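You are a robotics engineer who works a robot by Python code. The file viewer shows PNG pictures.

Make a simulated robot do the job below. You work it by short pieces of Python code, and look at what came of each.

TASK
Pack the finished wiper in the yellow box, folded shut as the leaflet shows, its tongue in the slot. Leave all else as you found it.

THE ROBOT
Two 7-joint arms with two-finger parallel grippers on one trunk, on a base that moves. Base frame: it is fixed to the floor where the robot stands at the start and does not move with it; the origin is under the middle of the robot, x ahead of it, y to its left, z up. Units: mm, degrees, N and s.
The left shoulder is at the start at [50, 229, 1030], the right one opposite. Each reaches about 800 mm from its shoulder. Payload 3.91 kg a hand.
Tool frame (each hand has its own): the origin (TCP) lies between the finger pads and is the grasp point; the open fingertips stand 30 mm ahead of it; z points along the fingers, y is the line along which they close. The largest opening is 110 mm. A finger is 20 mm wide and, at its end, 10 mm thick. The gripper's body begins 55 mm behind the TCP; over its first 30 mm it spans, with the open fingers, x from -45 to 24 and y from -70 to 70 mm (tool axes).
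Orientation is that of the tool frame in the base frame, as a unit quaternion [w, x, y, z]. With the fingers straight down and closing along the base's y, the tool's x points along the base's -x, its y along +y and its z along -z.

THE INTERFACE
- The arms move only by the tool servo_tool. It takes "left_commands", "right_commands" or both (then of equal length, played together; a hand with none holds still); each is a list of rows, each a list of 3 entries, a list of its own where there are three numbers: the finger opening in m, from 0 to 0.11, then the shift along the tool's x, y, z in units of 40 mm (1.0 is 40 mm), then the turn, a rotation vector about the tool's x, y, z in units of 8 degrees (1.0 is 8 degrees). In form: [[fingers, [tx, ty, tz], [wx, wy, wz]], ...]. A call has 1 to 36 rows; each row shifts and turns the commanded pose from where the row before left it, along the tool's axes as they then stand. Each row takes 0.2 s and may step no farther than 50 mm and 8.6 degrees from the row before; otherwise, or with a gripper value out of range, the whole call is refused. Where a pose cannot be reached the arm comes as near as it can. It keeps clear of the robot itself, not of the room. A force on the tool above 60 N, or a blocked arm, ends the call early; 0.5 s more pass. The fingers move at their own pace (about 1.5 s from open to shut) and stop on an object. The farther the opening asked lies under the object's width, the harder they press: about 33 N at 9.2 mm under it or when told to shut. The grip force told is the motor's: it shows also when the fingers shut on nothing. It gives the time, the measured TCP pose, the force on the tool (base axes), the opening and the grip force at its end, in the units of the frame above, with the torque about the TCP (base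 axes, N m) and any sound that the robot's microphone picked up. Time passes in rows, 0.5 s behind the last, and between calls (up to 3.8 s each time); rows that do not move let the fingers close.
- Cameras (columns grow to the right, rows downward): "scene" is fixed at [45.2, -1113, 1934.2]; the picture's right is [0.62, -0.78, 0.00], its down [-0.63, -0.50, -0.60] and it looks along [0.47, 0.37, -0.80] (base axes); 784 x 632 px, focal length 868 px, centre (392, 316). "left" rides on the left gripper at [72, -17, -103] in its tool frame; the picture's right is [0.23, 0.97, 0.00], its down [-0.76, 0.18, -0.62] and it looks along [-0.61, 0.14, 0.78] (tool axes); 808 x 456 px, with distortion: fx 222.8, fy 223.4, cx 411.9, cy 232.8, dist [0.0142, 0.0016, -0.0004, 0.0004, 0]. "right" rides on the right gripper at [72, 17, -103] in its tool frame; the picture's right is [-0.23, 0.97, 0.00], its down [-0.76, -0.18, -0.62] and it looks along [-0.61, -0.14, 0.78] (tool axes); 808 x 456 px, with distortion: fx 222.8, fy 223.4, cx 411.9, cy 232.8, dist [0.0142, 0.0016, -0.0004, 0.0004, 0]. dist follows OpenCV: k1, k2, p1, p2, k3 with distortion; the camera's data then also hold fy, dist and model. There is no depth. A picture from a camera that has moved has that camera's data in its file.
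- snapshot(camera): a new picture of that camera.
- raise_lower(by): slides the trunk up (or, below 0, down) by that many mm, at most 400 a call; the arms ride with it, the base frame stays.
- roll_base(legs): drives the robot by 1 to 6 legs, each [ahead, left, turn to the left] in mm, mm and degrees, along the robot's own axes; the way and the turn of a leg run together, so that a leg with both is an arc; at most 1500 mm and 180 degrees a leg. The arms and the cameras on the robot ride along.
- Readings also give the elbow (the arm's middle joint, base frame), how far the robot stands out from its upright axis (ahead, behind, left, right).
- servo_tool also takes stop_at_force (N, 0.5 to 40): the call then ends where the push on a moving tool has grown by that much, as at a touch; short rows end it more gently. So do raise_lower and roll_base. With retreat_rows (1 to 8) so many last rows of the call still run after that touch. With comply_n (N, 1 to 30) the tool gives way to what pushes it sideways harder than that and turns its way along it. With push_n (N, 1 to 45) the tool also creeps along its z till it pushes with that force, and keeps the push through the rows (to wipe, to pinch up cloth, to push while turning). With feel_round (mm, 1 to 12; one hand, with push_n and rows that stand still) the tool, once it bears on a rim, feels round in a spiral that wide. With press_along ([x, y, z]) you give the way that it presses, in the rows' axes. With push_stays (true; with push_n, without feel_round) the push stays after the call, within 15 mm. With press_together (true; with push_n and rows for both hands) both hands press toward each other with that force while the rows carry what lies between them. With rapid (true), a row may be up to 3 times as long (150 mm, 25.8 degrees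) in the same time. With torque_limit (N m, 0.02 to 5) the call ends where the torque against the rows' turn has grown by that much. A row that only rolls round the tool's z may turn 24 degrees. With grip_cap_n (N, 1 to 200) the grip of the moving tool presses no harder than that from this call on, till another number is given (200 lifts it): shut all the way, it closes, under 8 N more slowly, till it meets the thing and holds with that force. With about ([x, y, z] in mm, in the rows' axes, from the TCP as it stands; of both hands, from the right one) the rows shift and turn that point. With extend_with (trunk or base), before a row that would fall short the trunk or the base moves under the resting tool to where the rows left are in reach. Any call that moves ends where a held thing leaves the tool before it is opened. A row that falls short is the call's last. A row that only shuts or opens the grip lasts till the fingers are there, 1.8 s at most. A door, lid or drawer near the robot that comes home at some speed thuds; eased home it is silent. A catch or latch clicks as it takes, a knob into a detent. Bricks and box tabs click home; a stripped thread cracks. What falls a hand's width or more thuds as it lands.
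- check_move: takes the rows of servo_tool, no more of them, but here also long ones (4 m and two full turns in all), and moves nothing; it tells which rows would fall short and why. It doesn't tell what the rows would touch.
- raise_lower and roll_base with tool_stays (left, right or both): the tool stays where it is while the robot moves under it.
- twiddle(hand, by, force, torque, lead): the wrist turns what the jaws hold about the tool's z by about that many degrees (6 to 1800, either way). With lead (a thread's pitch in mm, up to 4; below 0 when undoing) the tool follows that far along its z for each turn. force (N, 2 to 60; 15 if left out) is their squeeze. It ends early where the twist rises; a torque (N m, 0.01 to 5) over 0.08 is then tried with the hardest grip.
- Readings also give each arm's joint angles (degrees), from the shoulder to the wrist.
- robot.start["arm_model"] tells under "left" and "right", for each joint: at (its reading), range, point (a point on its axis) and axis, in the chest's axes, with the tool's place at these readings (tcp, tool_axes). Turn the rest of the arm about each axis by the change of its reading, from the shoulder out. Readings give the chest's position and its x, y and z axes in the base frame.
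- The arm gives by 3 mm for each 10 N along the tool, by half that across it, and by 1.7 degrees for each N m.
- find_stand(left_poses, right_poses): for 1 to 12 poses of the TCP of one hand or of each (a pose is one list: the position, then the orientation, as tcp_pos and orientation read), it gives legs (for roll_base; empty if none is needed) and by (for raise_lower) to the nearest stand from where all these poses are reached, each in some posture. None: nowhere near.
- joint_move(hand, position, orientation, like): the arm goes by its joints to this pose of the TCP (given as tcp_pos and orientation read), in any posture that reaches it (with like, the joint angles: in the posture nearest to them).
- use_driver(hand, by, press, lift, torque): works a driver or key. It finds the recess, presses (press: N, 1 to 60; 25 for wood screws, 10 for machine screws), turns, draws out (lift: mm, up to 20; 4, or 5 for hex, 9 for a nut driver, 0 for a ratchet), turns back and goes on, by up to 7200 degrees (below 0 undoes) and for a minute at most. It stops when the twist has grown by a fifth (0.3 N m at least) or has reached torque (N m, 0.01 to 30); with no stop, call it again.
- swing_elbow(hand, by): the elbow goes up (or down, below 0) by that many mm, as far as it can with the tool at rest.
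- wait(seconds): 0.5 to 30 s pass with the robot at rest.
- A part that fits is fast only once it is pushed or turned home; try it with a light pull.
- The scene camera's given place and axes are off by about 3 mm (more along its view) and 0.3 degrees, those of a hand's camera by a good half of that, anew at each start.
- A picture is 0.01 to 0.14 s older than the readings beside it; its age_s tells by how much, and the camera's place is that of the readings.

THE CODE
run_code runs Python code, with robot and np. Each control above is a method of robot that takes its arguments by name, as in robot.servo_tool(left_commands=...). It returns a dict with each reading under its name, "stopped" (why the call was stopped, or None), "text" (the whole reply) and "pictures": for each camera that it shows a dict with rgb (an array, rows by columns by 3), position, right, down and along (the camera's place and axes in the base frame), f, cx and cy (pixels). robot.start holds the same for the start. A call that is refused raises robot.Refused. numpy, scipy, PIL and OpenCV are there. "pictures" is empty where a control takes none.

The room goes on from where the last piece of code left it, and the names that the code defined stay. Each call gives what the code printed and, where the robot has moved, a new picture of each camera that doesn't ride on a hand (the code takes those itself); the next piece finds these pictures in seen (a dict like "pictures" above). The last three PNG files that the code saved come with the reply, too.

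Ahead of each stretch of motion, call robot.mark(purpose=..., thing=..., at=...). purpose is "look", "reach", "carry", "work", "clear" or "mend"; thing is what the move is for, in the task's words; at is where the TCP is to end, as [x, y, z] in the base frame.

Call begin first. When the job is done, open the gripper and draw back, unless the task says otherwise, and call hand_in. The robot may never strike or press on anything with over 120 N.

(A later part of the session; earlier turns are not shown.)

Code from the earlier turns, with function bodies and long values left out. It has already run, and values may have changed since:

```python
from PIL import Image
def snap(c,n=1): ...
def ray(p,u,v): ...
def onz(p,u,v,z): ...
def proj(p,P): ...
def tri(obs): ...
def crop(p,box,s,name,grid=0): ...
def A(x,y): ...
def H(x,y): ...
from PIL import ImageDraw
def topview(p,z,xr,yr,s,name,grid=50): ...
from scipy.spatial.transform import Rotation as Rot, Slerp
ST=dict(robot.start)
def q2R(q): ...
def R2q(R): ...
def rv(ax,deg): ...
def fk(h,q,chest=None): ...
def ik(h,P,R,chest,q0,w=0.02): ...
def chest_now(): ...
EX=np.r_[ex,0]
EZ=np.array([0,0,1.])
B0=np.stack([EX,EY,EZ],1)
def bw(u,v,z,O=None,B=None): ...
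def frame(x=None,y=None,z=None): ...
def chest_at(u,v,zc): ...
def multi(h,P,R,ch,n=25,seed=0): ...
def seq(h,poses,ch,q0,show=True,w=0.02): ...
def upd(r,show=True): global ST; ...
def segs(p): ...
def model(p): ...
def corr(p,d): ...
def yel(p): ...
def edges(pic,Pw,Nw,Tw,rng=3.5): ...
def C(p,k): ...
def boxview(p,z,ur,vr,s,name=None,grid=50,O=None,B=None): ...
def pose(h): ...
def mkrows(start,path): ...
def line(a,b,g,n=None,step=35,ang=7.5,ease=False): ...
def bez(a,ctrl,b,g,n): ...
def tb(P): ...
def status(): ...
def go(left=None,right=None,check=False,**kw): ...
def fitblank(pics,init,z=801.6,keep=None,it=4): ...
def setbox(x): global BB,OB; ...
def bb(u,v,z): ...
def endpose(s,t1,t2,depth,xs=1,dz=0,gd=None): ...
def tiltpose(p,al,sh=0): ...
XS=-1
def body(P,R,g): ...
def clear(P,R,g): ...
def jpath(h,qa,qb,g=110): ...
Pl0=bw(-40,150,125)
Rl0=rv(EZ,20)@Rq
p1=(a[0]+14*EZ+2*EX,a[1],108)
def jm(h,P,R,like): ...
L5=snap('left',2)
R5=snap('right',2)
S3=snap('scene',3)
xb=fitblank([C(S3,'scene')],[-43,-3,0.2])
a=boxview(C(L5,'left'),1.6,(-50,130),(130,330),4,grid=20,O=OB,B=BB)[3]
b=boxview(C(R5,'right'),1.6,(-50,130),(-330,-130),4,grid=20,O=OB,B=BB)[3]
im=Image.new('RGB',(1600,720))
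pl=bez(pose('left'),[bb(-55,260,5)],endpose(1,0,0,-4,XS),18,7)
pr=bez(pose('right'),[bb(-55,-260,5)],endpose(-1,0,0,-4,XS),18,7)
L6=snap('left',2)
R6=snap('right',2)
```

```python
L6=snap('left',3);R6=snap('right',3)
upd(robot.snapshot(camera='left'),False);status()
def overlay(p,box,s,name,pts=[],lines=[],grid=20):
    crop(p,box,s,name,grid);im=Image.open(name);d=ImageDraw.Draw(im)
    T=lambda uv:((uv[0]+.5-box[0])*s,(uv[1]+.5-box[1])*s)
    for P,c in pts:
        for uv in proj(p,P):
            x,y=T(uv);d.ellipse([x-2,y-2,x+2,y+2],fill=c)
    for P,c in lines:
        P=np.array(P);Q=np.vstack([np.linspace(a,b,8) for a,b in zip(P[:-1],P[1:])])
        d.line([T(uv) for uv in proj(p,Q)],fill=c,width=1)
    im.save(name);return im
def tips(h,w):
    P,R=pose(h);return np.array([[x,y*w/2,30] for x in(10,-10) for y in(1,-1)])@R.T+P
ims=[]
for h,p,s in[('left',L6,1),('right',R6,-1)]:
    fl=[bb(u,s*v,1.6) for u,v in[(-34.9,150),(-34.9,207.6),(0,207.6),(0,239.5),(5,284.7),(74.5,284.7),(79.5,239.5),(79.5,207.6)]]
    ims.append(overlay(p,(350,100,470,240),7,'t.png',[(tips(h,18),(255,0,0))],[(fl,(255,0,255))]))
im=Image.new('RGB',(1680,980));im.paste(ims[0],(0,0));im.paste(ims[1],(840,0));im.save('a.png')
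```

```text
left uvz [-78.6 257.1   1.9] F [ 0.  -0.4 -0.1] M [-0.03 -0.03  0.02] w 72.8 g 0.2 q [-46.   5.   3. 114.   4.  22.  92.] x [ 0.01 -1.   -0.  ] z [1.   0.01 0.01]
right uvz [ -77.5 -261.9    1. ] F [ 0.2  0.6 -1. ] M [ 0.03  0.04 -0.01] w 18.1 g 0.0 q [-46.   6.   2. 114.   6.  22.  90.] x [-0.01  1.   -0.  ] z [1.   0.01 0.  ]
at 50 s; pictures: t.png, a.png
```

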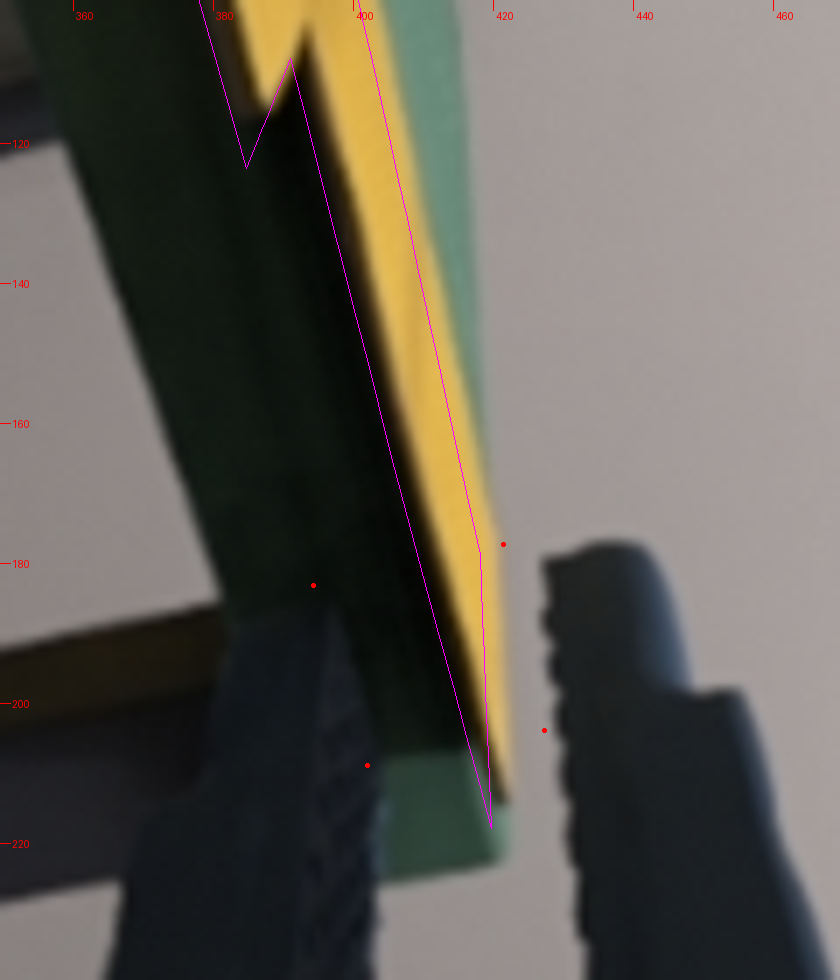

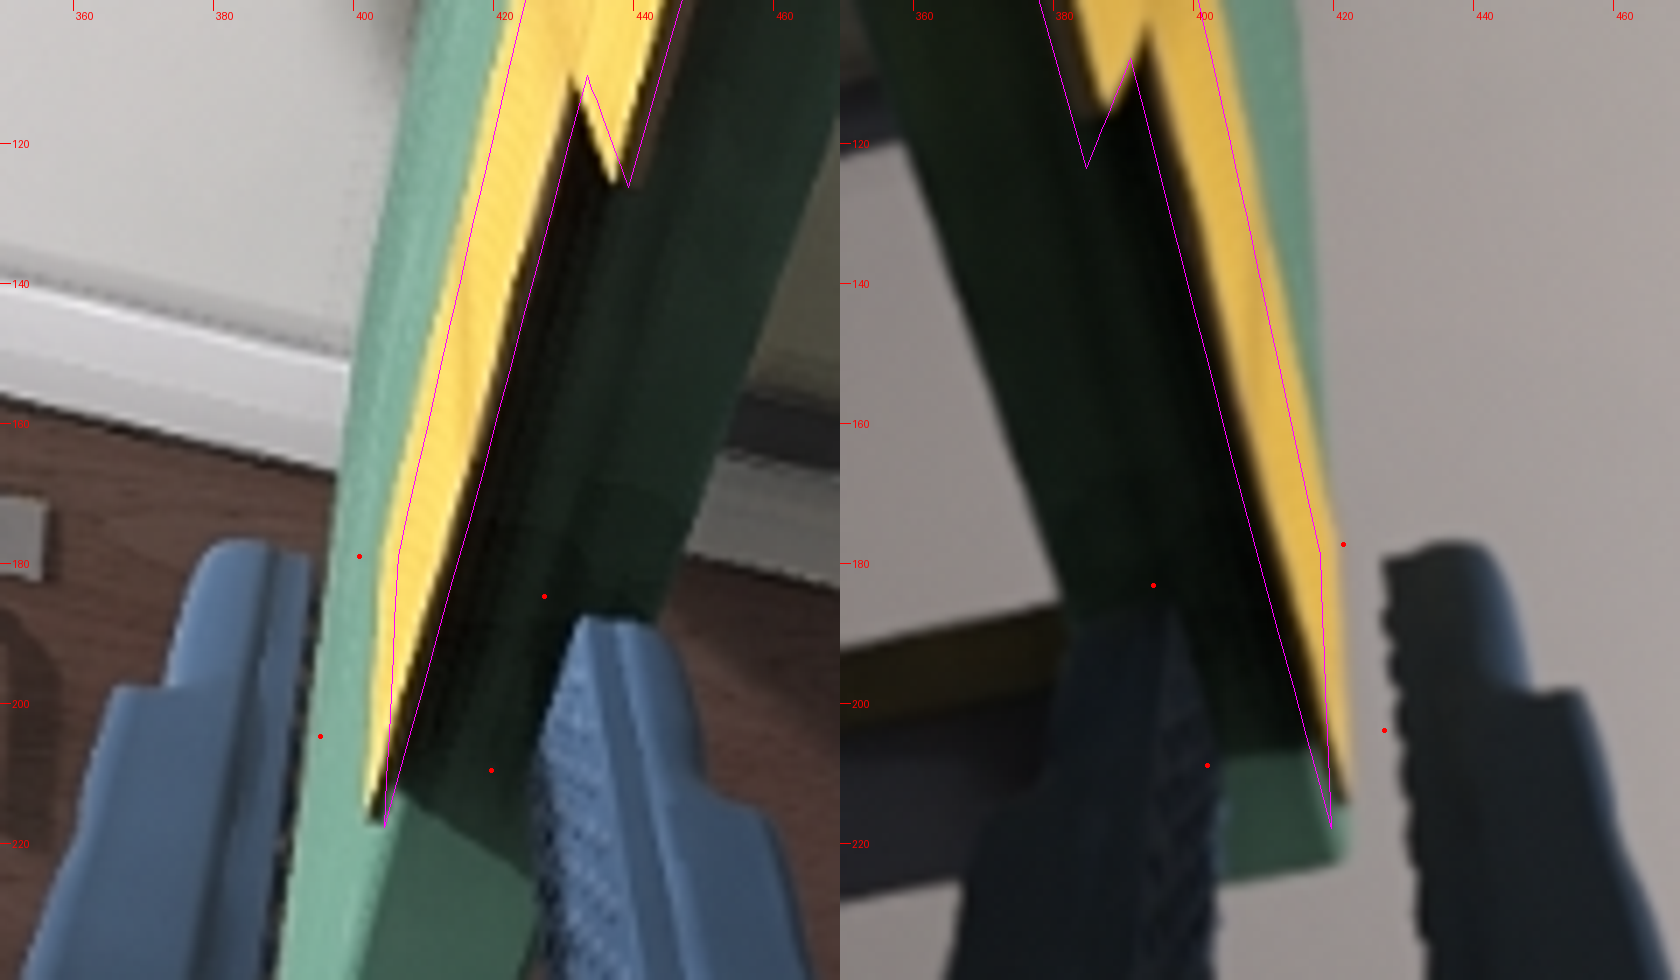

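```python
DZ={1:0.6,-1:-0.3}
go(left=line(pose('left'),endpose(1,0,0,11,XS,DZ[1]),14,n=5),right=line(pose('right'),endpose(-1,0,0,14,XS,DZ[-1]),14,n=5),stop_at_force=3,grip_cap_n=25)
L6=snap('left',1);R6=snap('right',1)
ims=[]
for h,p,s in[('left',L6,1),('right',R6,-1)]:
    fl=[bb(u,s*v,1.6) for u,v in[(-34.9,150),(-34.9,207.6),(0,207.6),(0,239.5),(5,284.7),(74.5,284.7),(79.5,239.5),(79.5,207.6)]]
    ims.append(overlay(p,(350,100,470,240),7,'a.png',[(tips(h,14),(255,0,0))],[(fl,(255,0,255))]))
im=Image.new('RGB',(1680,980));im.paste(ims[0],(0,0));im.paste(ims[1],(840,0));im.save('a.png')
```

```text
stopped: None t 51.3
["left joints allow a turn about the tool's z of: [70.0, -130.0]", "right joints allow a turn about the tool's z of: [130.0, -70.0]"]
left uvz [-66.9 258.    0.7] F [ 1.  -0.1  0.6] M [-0.03  0.02 -0.02] w 14.0 g 0.1 q [-44.   5.   3. 114.   4.  20.  91.] x [-0. -1. -0.] z [ 1. -0. -0.]
right uvz [ -59.1 -266.     0.3] F [ 0.5  0.7 -0.2] M [-0.02 -0.   -0.02] w 14.0 g 0.0 q [-43.   6.   2. 113.   6.  19.  90.] x [-0.01  1.    0.  ] z [ 1.    0.01 -0.  ]
at 51 s; pictures: scene, a.png
```

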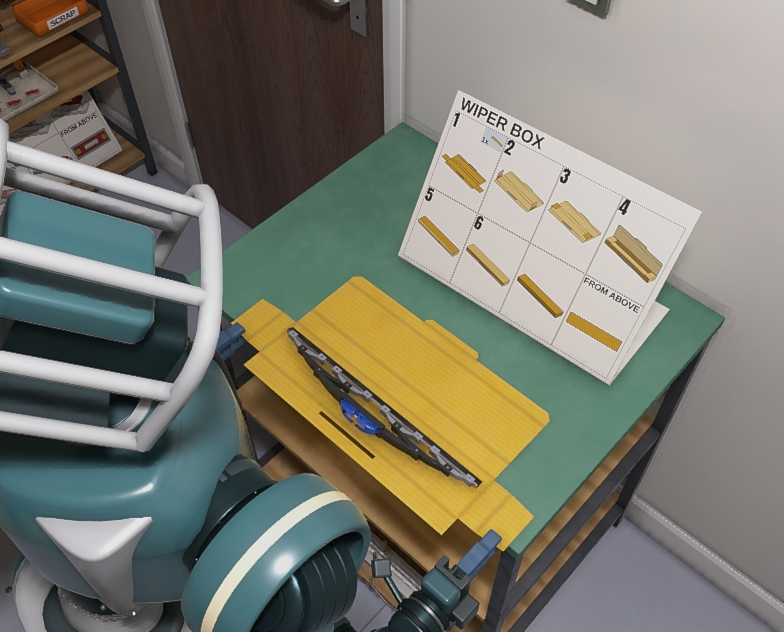

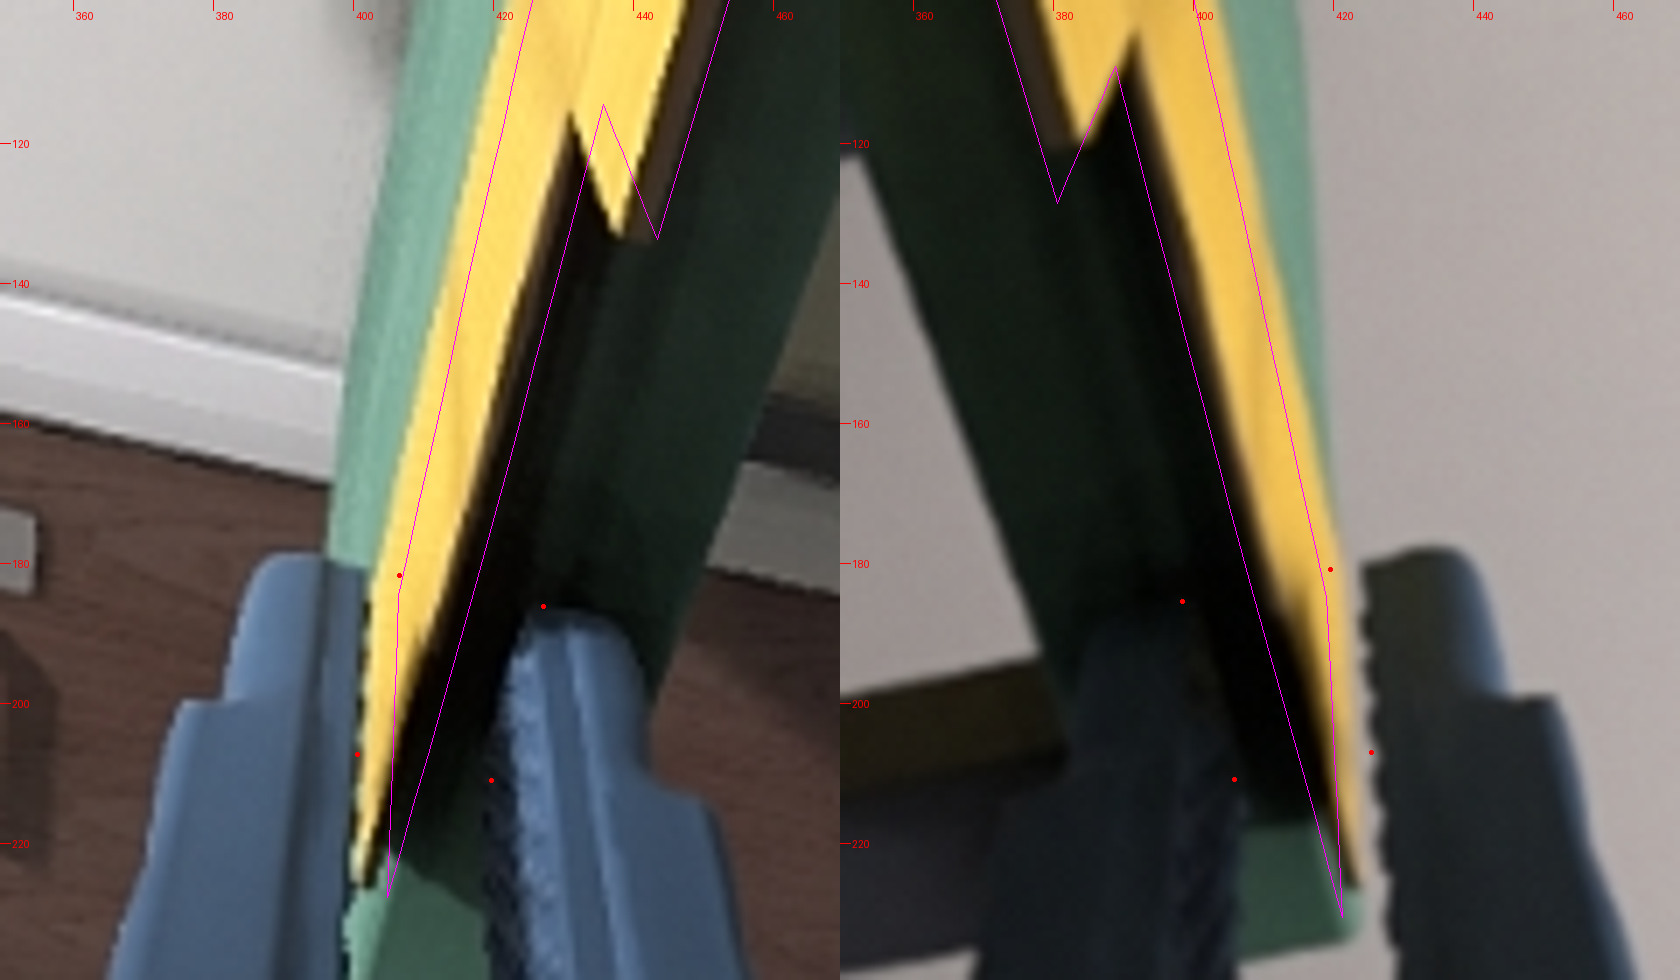

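```python
CMD={'left':(bw(-66.6,257.7,0.7),endpose(1,0,0,0,XS)[1]),'right':(bw(-60,-265.3,0.3),endpose(-1,0,0,0,XS)[1])}
def go(left=None,right=None,check=False,blend=0.0,**kw):
    a={}
    if left is not None: a['left_commands']=mkrows(CMD['left'],left)
    if right is not None: a['right_commands']=mkrows(CMD['right'],right)
    if check:
        r=robot.check_move(**a);print(r['text']);return r
    r=upd(robot.servo_tool(**a,**kw),False)
    print('stopped:',r['stopped'],'t',r['time_s'])
    known=('time_s','left_','right_','trunk travel','robot x','stands out','chest ','left joints','right joints')
    ex_=[l for l in r['text'].split('\n') if not l.startswith(known) and l!=r['stopped']]
    if ex_: print(ex_)
    for h,p in(('left',left),('right',right)):
        if p is None: continue
        CMD[h]=pose(h) if r['stopped'] else p[-1][:2]
        P,R=pose(h);print(h,'meas-cmd',(B0.T@(P-CMD[h][0])).round(1),(B0.T@np.degrees(Rot.from_matrix(R@CMD[h][1].T).as_rotvec())).round(1))
        if blend: CMD[h]=(CMD[h][0]+blend*(P-CMD[h][0]),CMD[h][1]@Rot.from_rotvec(blend*Rot.from_matrix(CMD[h][1].T@R).as_rotvec()).as_matrix())
    status();return r
DEP={1:11.5,-1:14.0};GDs={1:21.3,-1:22.7};DZ={1:0.4,-1:-0.3}
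def ep(s,t1,t2,g=0,dz=0,dep=None): return endpose(s,t1,t2,DEP[s] if dep is None else dep,XS,DZ[s]+dz,GDs[s])+(g,)
go(left=[ep(1,0,0,14)]+[ep(1,0,0,0)]*4,right=[ep(-1,0,0,14)]+[ep(-1,0,0,0)]*4,grip_cap_n=25)
robot.mark(purpose='work',thing='end walls of the yellow box',at=ep(1,90,0)[0].tolist())
A1=[3,8,14,20,26,32,38,44,48]
go(left=[ep(1,t,0,dz=min(1,t/30)*.5) for t in A1],right=[ep(-1,t,0,dz=min(1,t/30)*.5) for t in A1])
def views(tag=''):
    global Ls,Rs,Ss
    Ls=snap('left',1);Rs=snap('right',1);Ss=snap('scene',3)
    im=Image.new('RGB',(1616,456));im.paste(Image.fromarray(Ls['rgb']),(0,0));im.paste(Image.fromarray(Rs['rgb']),(808,0));im.save('h.png')
    crop(Ss,(210,230,570,560),4,'s.png')
views()
```

```text
stopped: None t 53.3
left meas-cmd [ 1.9  0.1 -0.1] [ 0.1  0.  -0.2]
right meas-cmd [ 0.4 -0.1  0.9] [-0.   0.1  0.2]
left uvz [-63.  257.8   1.1] F [0.5 0.1 1.7] M [-0.03 -0.03  0.02] w 1.0 g 30.8 q [-44.   5.   3. 114.   4.  20.  91.] x [-0. -1. -0.] z [ 1. -0. -0.]
right uvz [ -59.8 -265.4    1.4] F [-0.8 -0.6  0.5] M [ 0.05 -0.01  0.  ] w 0.7 g 33.1 q [-43.   6.   2. 114.   6.  19.  90.] x [-0.01  1.   -0.  ] z [ 1.    0.01 -0.  ]
stopped: None t 55.5
left meas-cmd [ 0.1  0.6 -0. ] [0.2 0.3 0.2]
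right meas-cmd [-0.6  0.2  1. ] [ 0.   0.2 -0.1]
left uvz [-64.7 240.6  41.3] F [0.2 2.9 0.1] M [ 0.07 -0.02  0.01] w 1.0 g 31.3 q [-46.  -2.   4. 123. -18.  14.  61.] x [ 0.   -0.67 -0.74] z [ 1.    0.01 -0.01]
right uvz [ -60.8 -247.    42.7] F [ 0.  -2.5  1.2] M [-0.01  0.01 -0.04] w 0.7 g 33.1 q [-46.  -2.   4. 123. -19.  13.  62.] x [-0.01  0.67 -0.74] z [ 1.  0. -0.]
at 56 s; pictures: scene, h.png, s.png
```

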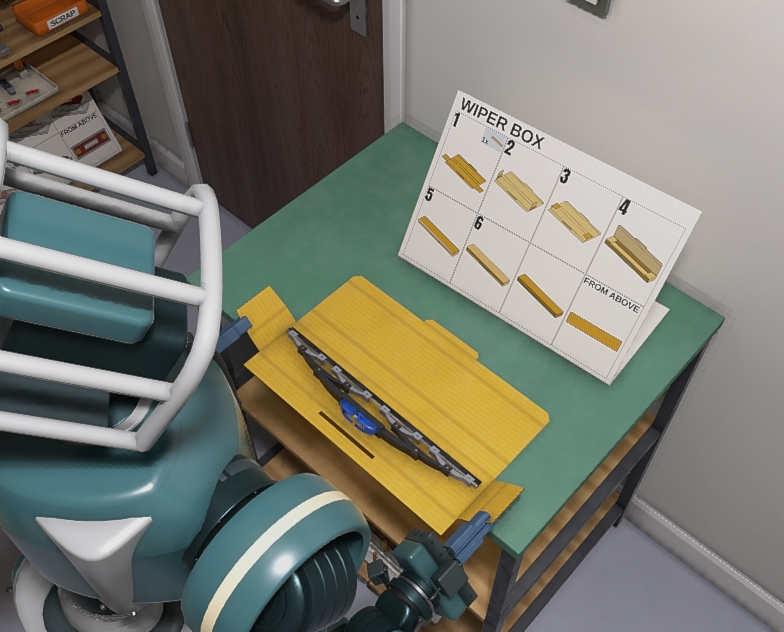

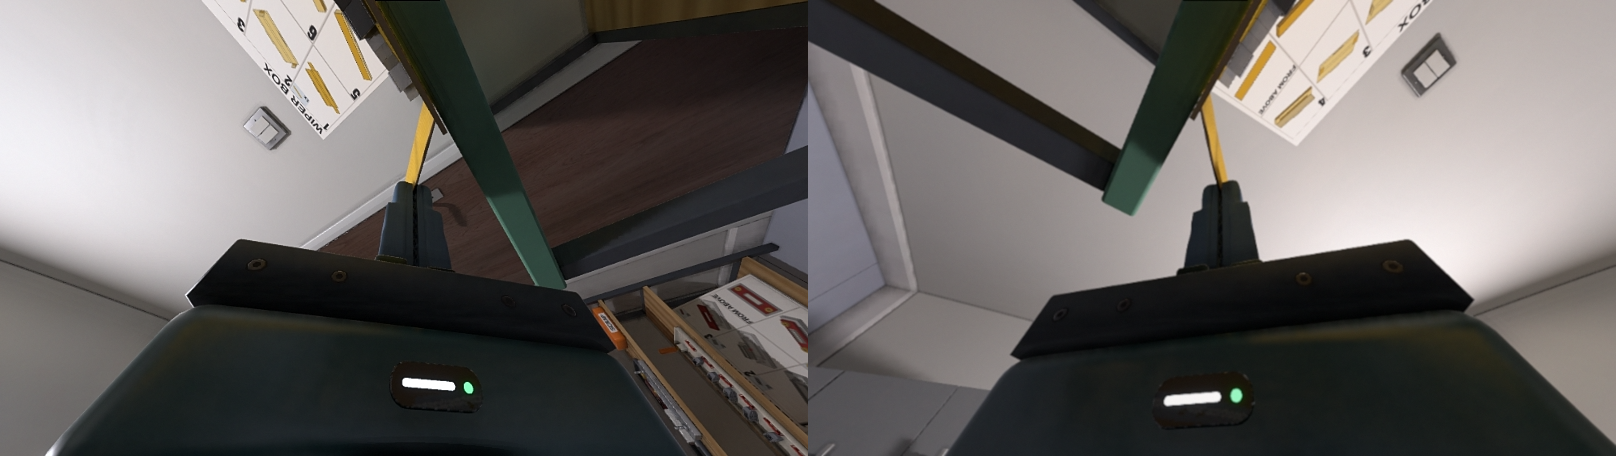

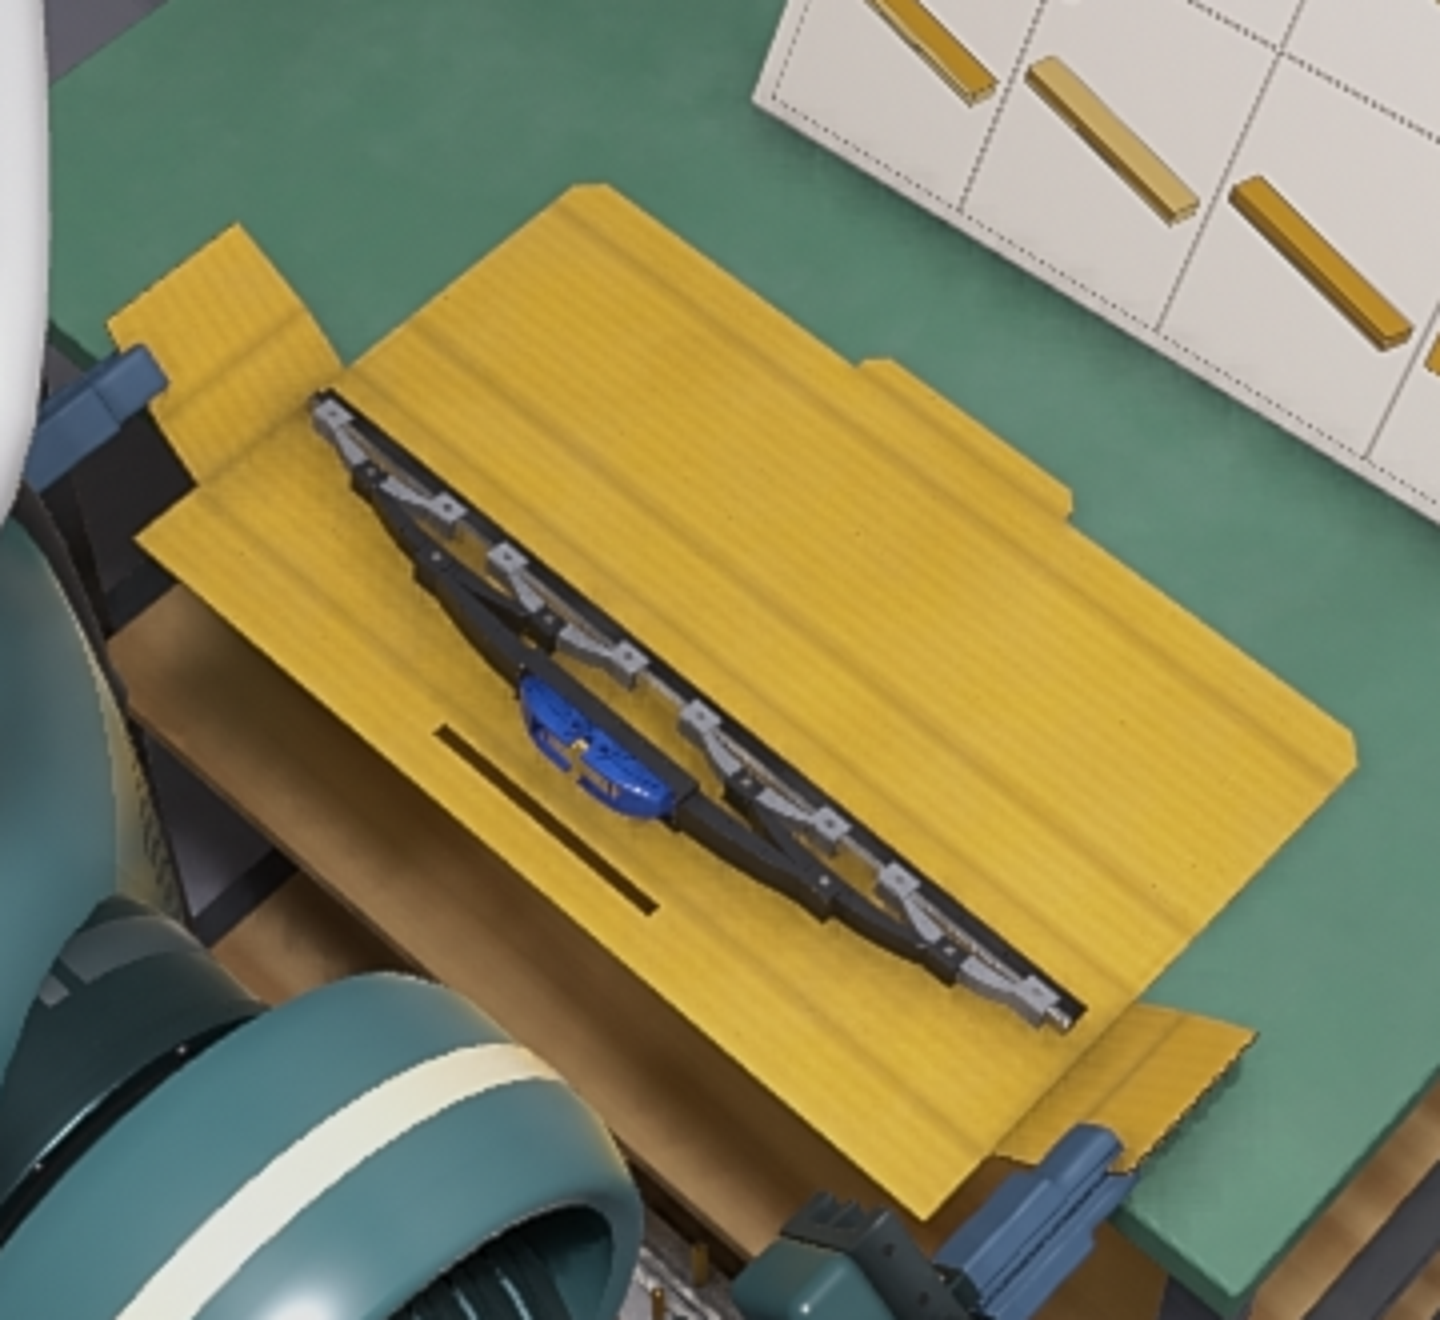

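```python
T=[(t,0) for t in (53,60,67,74,81,88,95,101,106,108)]+[(108-8*k/13,95*k/13) for k in np.r_[.5,np.arange(1.5,13,1),13]]
pl=[ep(1,*t,dz=.5) for t in T];pr=[ep(-1,*t,dz=.5) for t in T]
r=go(left=pl,right=pr,check=True)
if 'every row' in r['text']:
    go(left=pl[:10],right=pr[:10])
    robot.mark(purpose='work',thing='dust flaps of the yellow box',at=pl[-1][0].tolist())
    go(left=pl[10:],right=pr[10:])
    views()
```

```text
left hand would fall short: row 12, 13, 14, 15, 16, 17, 18, 19, 20, 21, 22, 23, 24 (row 12: the arm would meet the robot's body; short by 2.0 mm and 6.0 degrees; no clear posture reaches the last pose from here; it does with the base -71.0 mm ahead and 71.0 to the left; it does with the tool turned by [-1.0, -14.0, -4.0] degrees about the base axes; with extend_with the robot looks for a place from which the rows are in reach)
right hand would fall short: row 14, 15, 16, 17, 18, 19, 20, 21, 22, 23, 24 (row 14: the arm would meet the robot's body; short by 2.0 mm and 7.0 degrees; no clear posture reaches the last pose from here; it does with the base 71.0 mm ahead and 71.0 to the left; it does with the tool turned by [-1.0, -14.0, 4.0] degrees about the base axes; with extend_with the robot looks for a place from which the rows are in reach)
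at 56 s; pictures: scene
```

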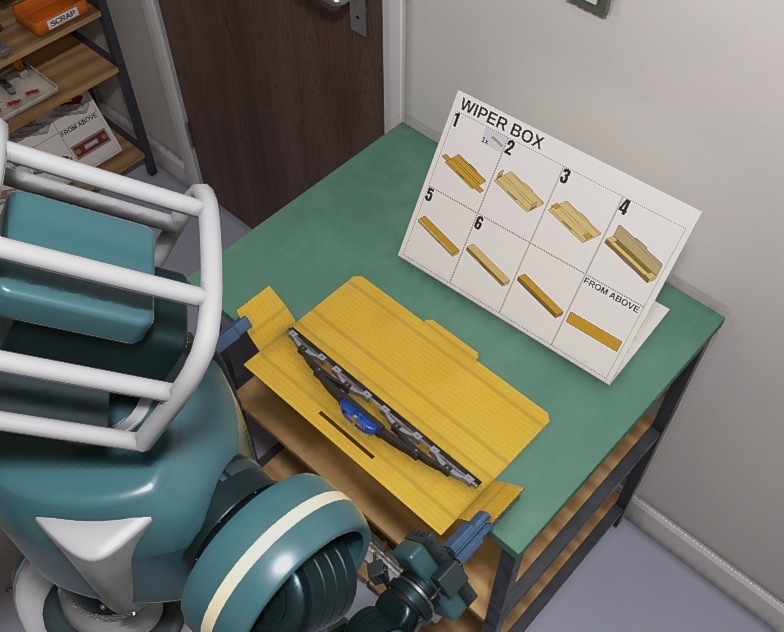

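```python
robot.mark(purpose='work',thing='end walls of the yellow box',at=ep(1,90,0)[0].tolist())
r=upd(robot.roll_base(legs=[[-120,0,0]],tool_stays='both'),False);print(r['stopped'],ST['robot x, y, heading'],ST['chest position']);status()
for h in CMD:
    P,R=pose(h);print(h,'meas-cmd',(B0.T@(P-CMD[h][0])).round(1),(B0.T@np.degrees(Rot.from_matrix(R@CMD[h][1].T).as_rotvec())).round(1))
r=go(left=pl,right=pr,check=True)
views()
```

```text
None [56.8, -621.4, -4.7] [55.0, -624.8, 1157.2]
left uvz [-64.3 241.1  41.5] F [-1.   2.9  0.1] M [ 0.02 -0.04  0.01] w 1.0 g 30.9 q [-23.   2.   1. 112. -16.   0.  61.] x [ 0.   -0.67 -0.74] z [ 1.    0.01 -0.01]
right uvz [ -60.4 -246.7   42.4] F [-0.8 -2.3  1. ] M [-0.05 -0.   -0.05] w 0.7 g 33.1 q [-22.   2.   1. 112. -18.   0.  62.] x [-0.01  0.67 -0.74] z [ 1.  0. -0.]
left meas-cmd [0.5 1.  0.2] [0.  0.3 0.2]
right meas-cmd [-0.2  0.5  0.7] [ 0.   0.2 -0.1]
every row is in reach
at 58 s; pictures: scene, h.png, s.png
```

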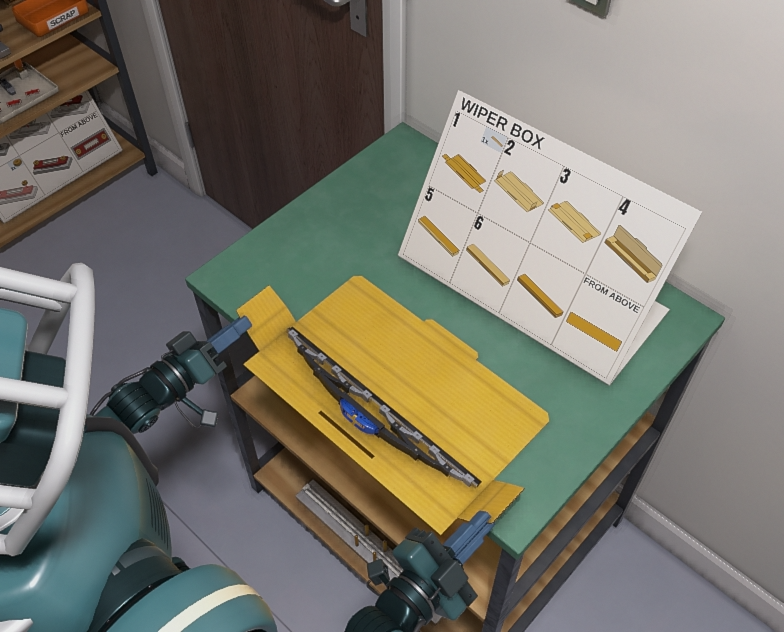

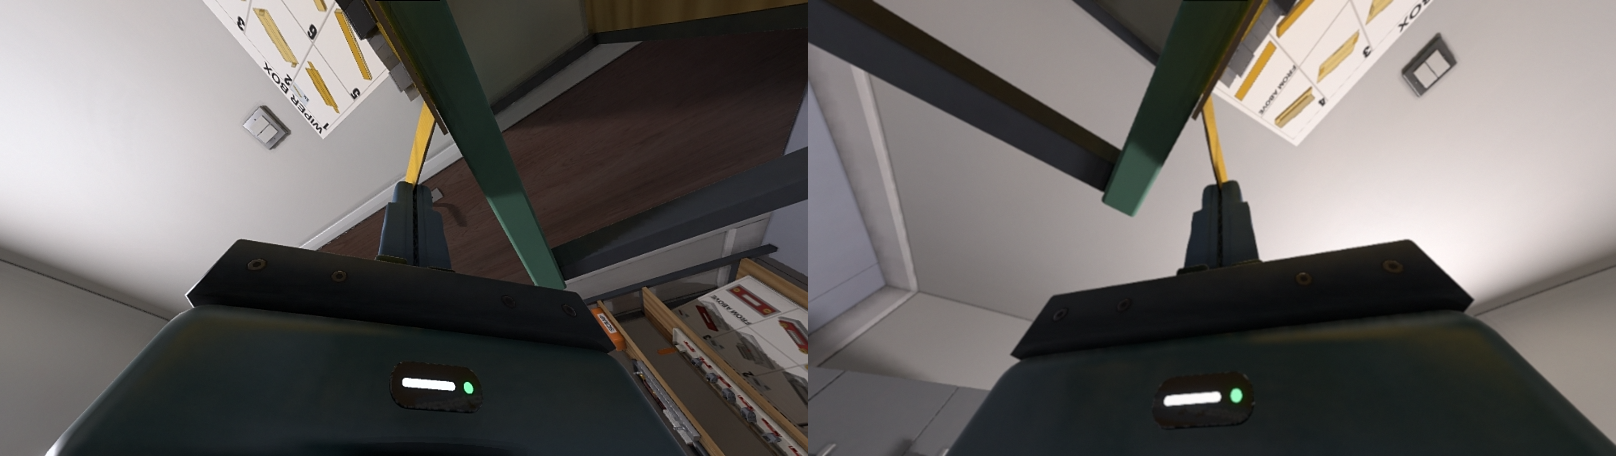

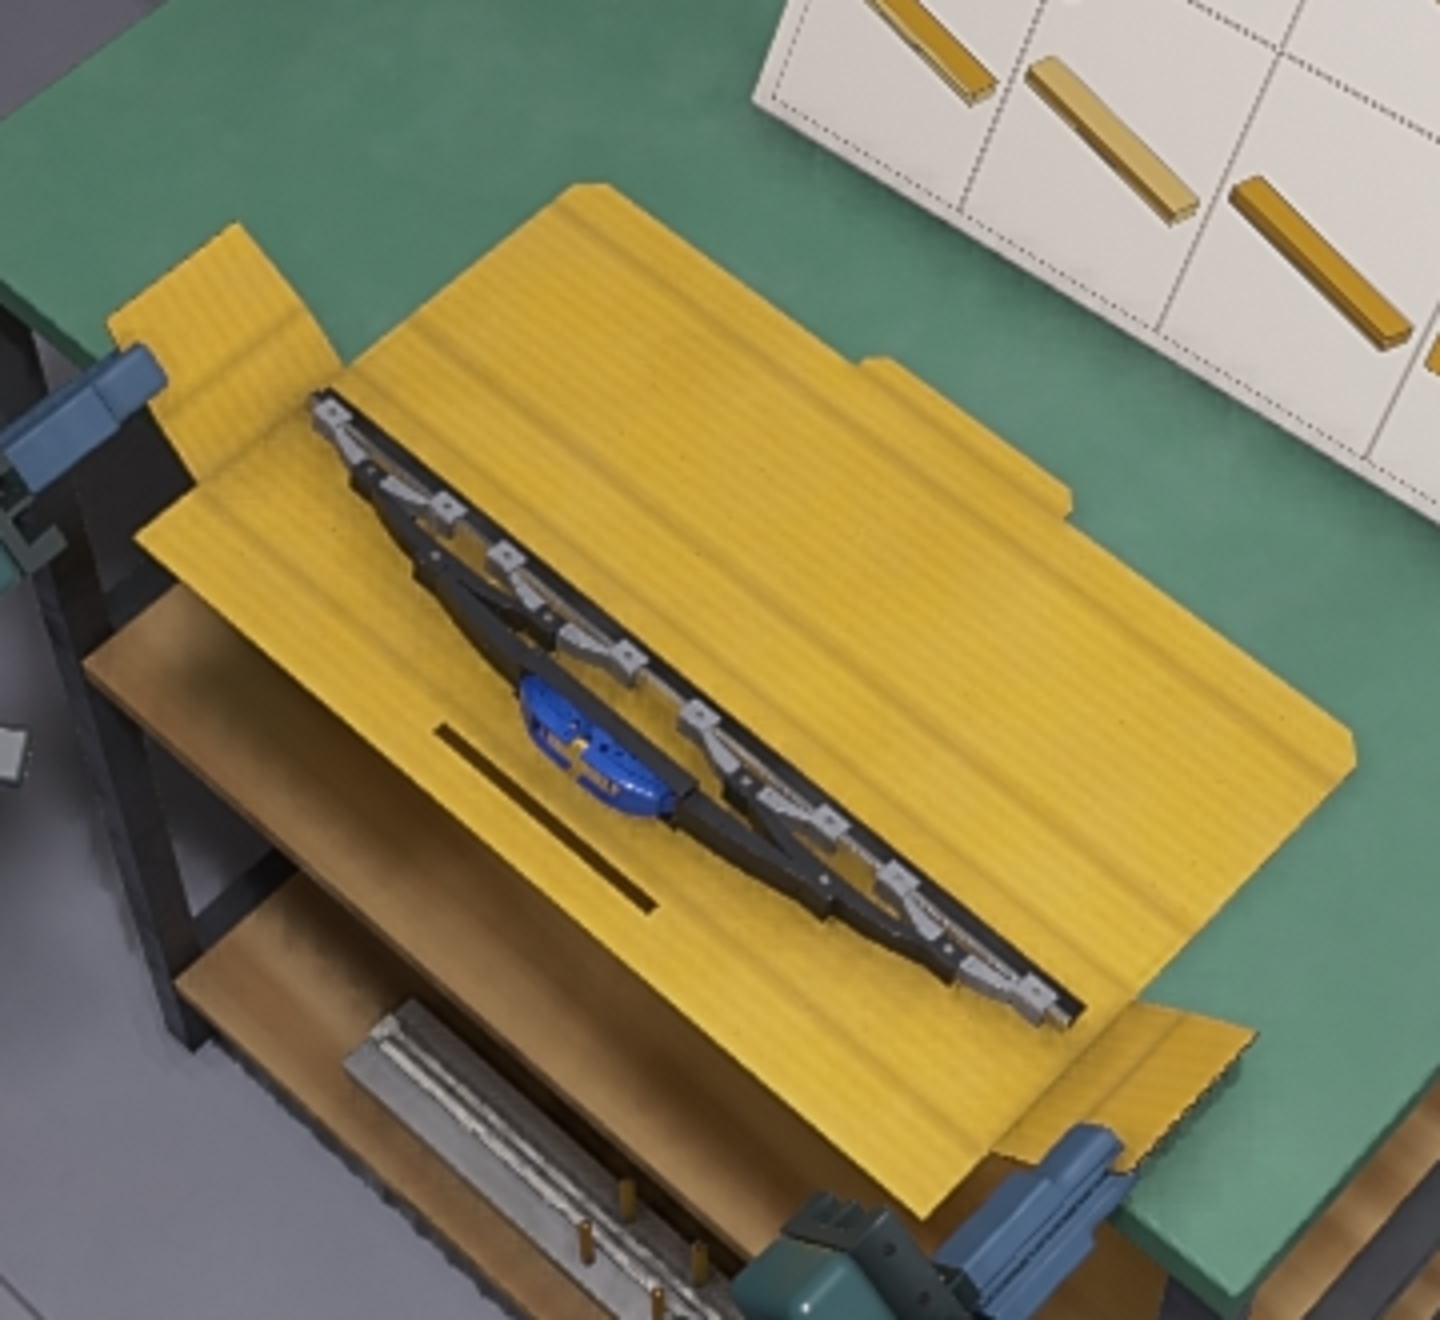

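```python
go(left=pl[:10],right=pr[:10])
views()
```

```text
stopped: None t 61.8
['the left forearm leant on something, up to 46 N', 'hardest press of base, trunk or arm so far: 44 N']
left meas-cmd [0.4 1.1 0.4] [0.2 0.  0. ]
right meas-cmd [0.1 0.5 2. ] [ 0.  -0.2 -0.3]
left uvz [-64.1 189.1  52.8] F [-0.4  1.4 -1.3] M [ 0.03 -0.23 -0.06] w 1.0 g 30.7 q [-23.  -4.  -4. 114. -65.  -3.  41.] x [-0.    0.31 -0.95] z [ 1.    0.01 -0.  ]
right uvz [ -60.3 -193.2   55. ] F [-0.1  1.1  5.7] M [-0.02  0.14 -0.09] w 0.7 g 33.0 q [-22.  -3.  -5. 114. -71.  -4.  48.] x [ 0.   -0.31 -0.95] z [ 1. -0.  0.]
at 62 s; hardest press of base, trunk or arm so far: 44 N; pictures: scene, h.png, s.png
```

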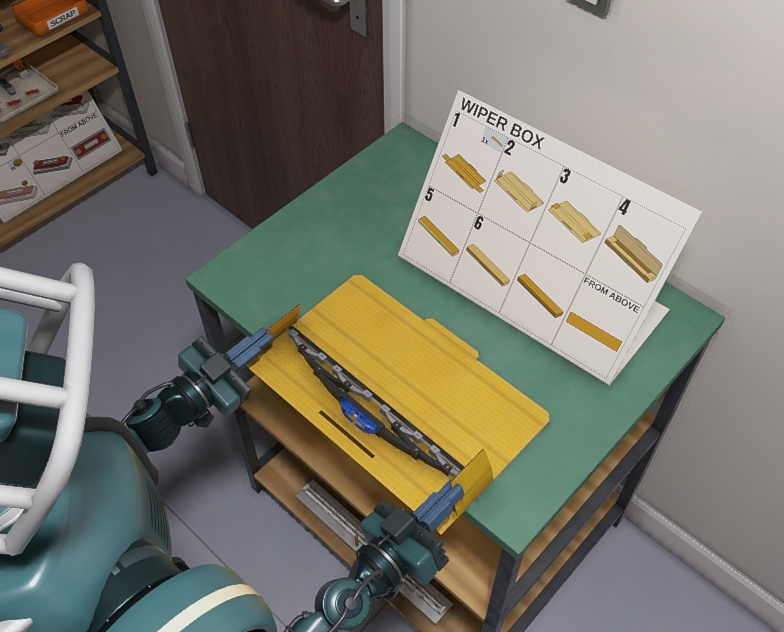

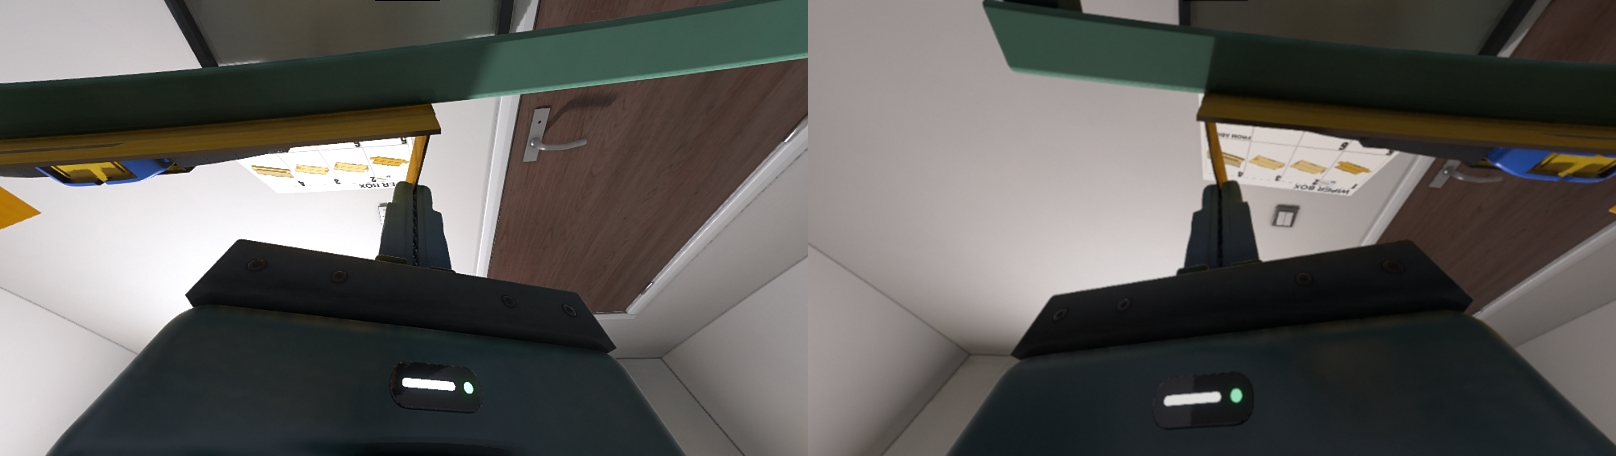

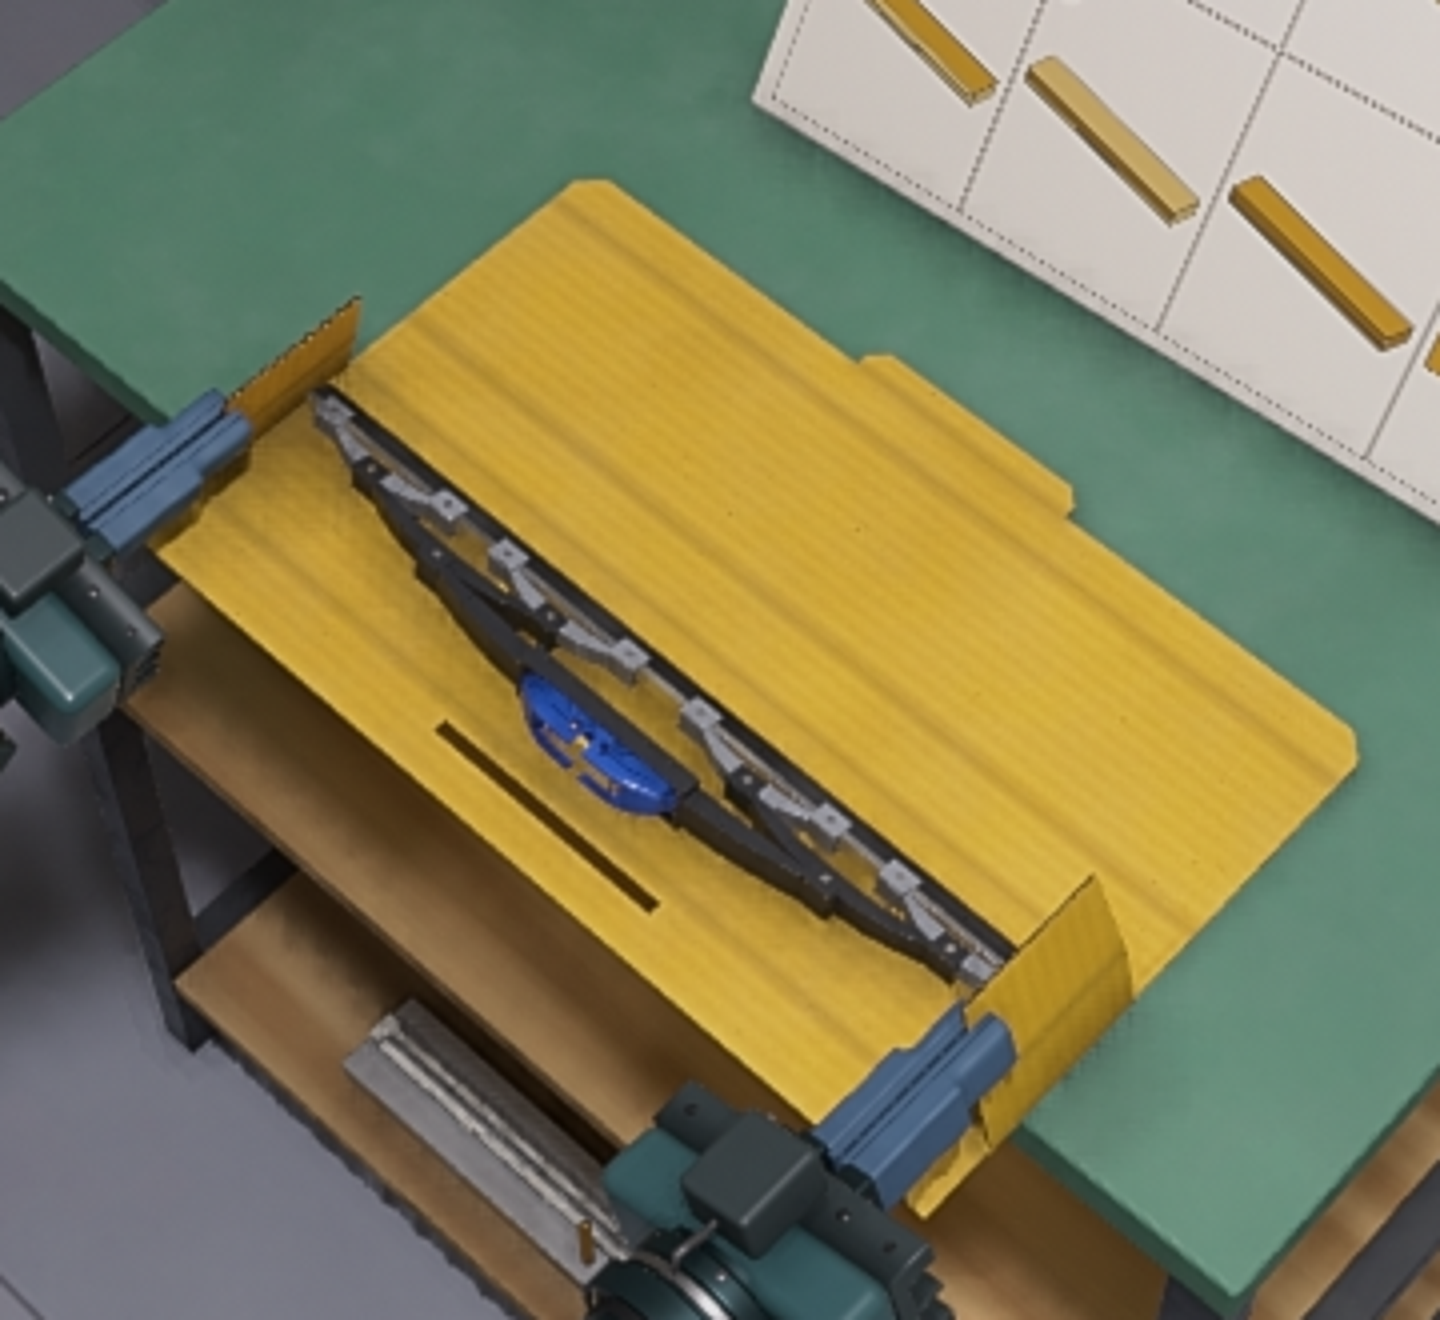

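```python
print(tb(ST['left_elbow']),tb(ST['right_elbow']),tb(ST['chest position']))
robot.mark(purpose='mend',thing='left arm clear of the trunk',at=pose('left')[0].tolist())
r=upd(robot.swing_elbow(hand='left',by=18))
print(tb(ST['left_elbow']));status()
```

```text
[-555.47  200.75   68.1 ] [-547.77 -216.49   67.3 ] [-500.61   -5.73  356.8 ]
time_s: 63.2
left_tcp_pos: [507.6, -469.5, 852.3]
left_orientation: [0.698, 0.139, 0.698, 0.083]
left_ft_force: [-0.7, 0.2, -1.6]
left_moment: [0.01, 0.14, 0.1]
left_width: 1.0
left_grasp_force: 30.9
left_joint angles: [-14.4, 25.7, -27.9, 114.3, -75.7, -34.6, 72.9]
left_elbow: [82.7, -270.9, 877.7]
right_tcp_pos: [478.4, -850.9, 855.6]
right_orientation: [0.693, -0.081, 0.702, -0.143]
right_ft_force: [0.5, 0.1, 3.3]
right_moment: [-0.04, -0.16, 0.02]
right_width: 0.7
right_grasp_force: 33.1
right_joint angles: [-22.5, -2.5, -5.6, 114.1, -70.6, -4.6, 47.9]
right_elbow: [-9.6, -833.8, 864.0]
the right forearm leant on something, up to 26 N
trunk travel left (down, up): [-379.0, 124.0]
robot x, y, heading: [57.1, -621.4, -4.7]
stands out: [470.0, 295.0, 423.0, 295.0]
chest position: [55.2, -622.4, 1158.9]
chest axes: [[0.9965, -0.0838, 0.0], [0.0838, 0.9965, -0.0001], [0.0, 0.0001, 1.0]]
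hardest press of base, trunk or arm so far: 44 N
[-504.29  348.92   77.7 ]
left uvz [-63.6 188.4  52.3] F [-0.7  0.1 -1.6] M [-0.    0.14  0.1 ] w 1.0 g 30.9 q [-14.  26. -28. 114. -76. -35.  73.] x [-0.01  0.31 -0.95] z [ 1.    0.01 -0.01]
right uvz [ -59.2 -194.1   55.6] F [0.5 0.1 3.3] M [-0.03 -0.16  0.02] w 0.7 g 33.1 q [-22.  -2.  -6. 114. -71.  -5.  48.] x [ 0.   -0.31 -0.95] z [ 1. -0.  0.]
at 63 s; hardest press of base, trunk or arm so far: 44 N; pictures: scene
```

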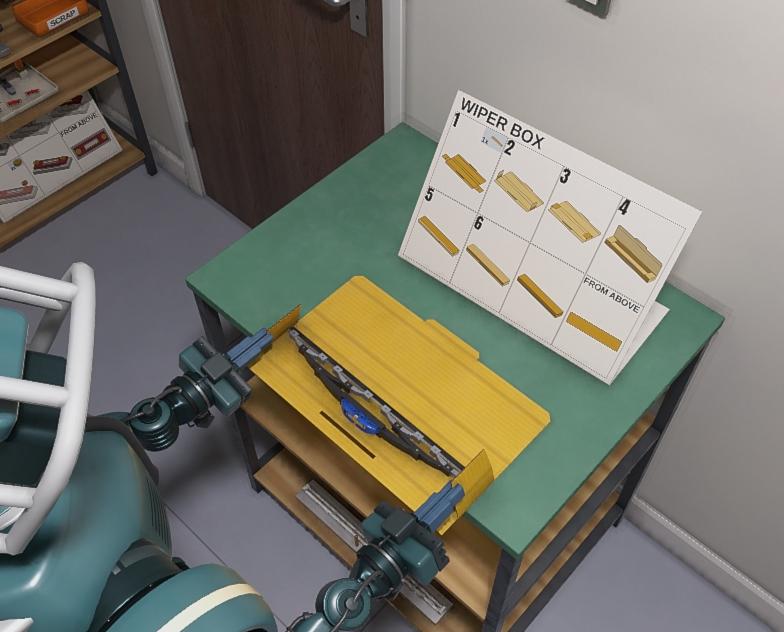

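```python
robot.mark(purpose='mend',thing='right arm clear of the trunk',at=pose('right')[0].tolist())
r=upd(robot.swing_elbow(hand='right',by=18),False);print([l for l in r['text'].split('\n') if 'lean' in l or 'hardest' in l])
print(tb(ST['right_elbow']));status()
for h in CMD:
    P,R=pose(h);print(h,'meas-cmd',(B0.T@(P-CMD[h][0])).round(1),(B0.T@np.degrees(Rot.from_matrix(R@CMD[h][1].T).as_rotvec())).round(1))
r=go(left=pl[10:],right=pr[10:],check=True)
```

```text
['hardest press of base, trunk or arm so far: 44 N']
[-500.71 -357.4    82.6 ]
left uvz [-63.5 188.   52.4] F [ 0.1  1.1 -0.6] M [0.01 0.06 0.07] w 1.0 g 31.2 q [-14.  26. -28. 114. -76. -34.  73.] x [-0.01  0.31 -0.95] z [ 1.    0.01 -0.01]
right uvz [ -59.5 -194.    55.4] F [-0.1 -0.2  3.9] M [-0.01 -0.08  0.  ] w 0.7 g 33.1 q [-14.  25. -28. 114. -76. -34.  73.] x [-0.   -0.31 -0.95] z [ 1. -0. -0.]
left meas-cmd [1.  0.1 0. ] [-0.   0.5  0. ]
right meas-cmd [ 1.  -0.3  2.4] [-0.2  0.1 -0.4]
every row is in reach
at 65 s; hardest press of base, trunk or arm so far: 44 N; pictures: scene
```

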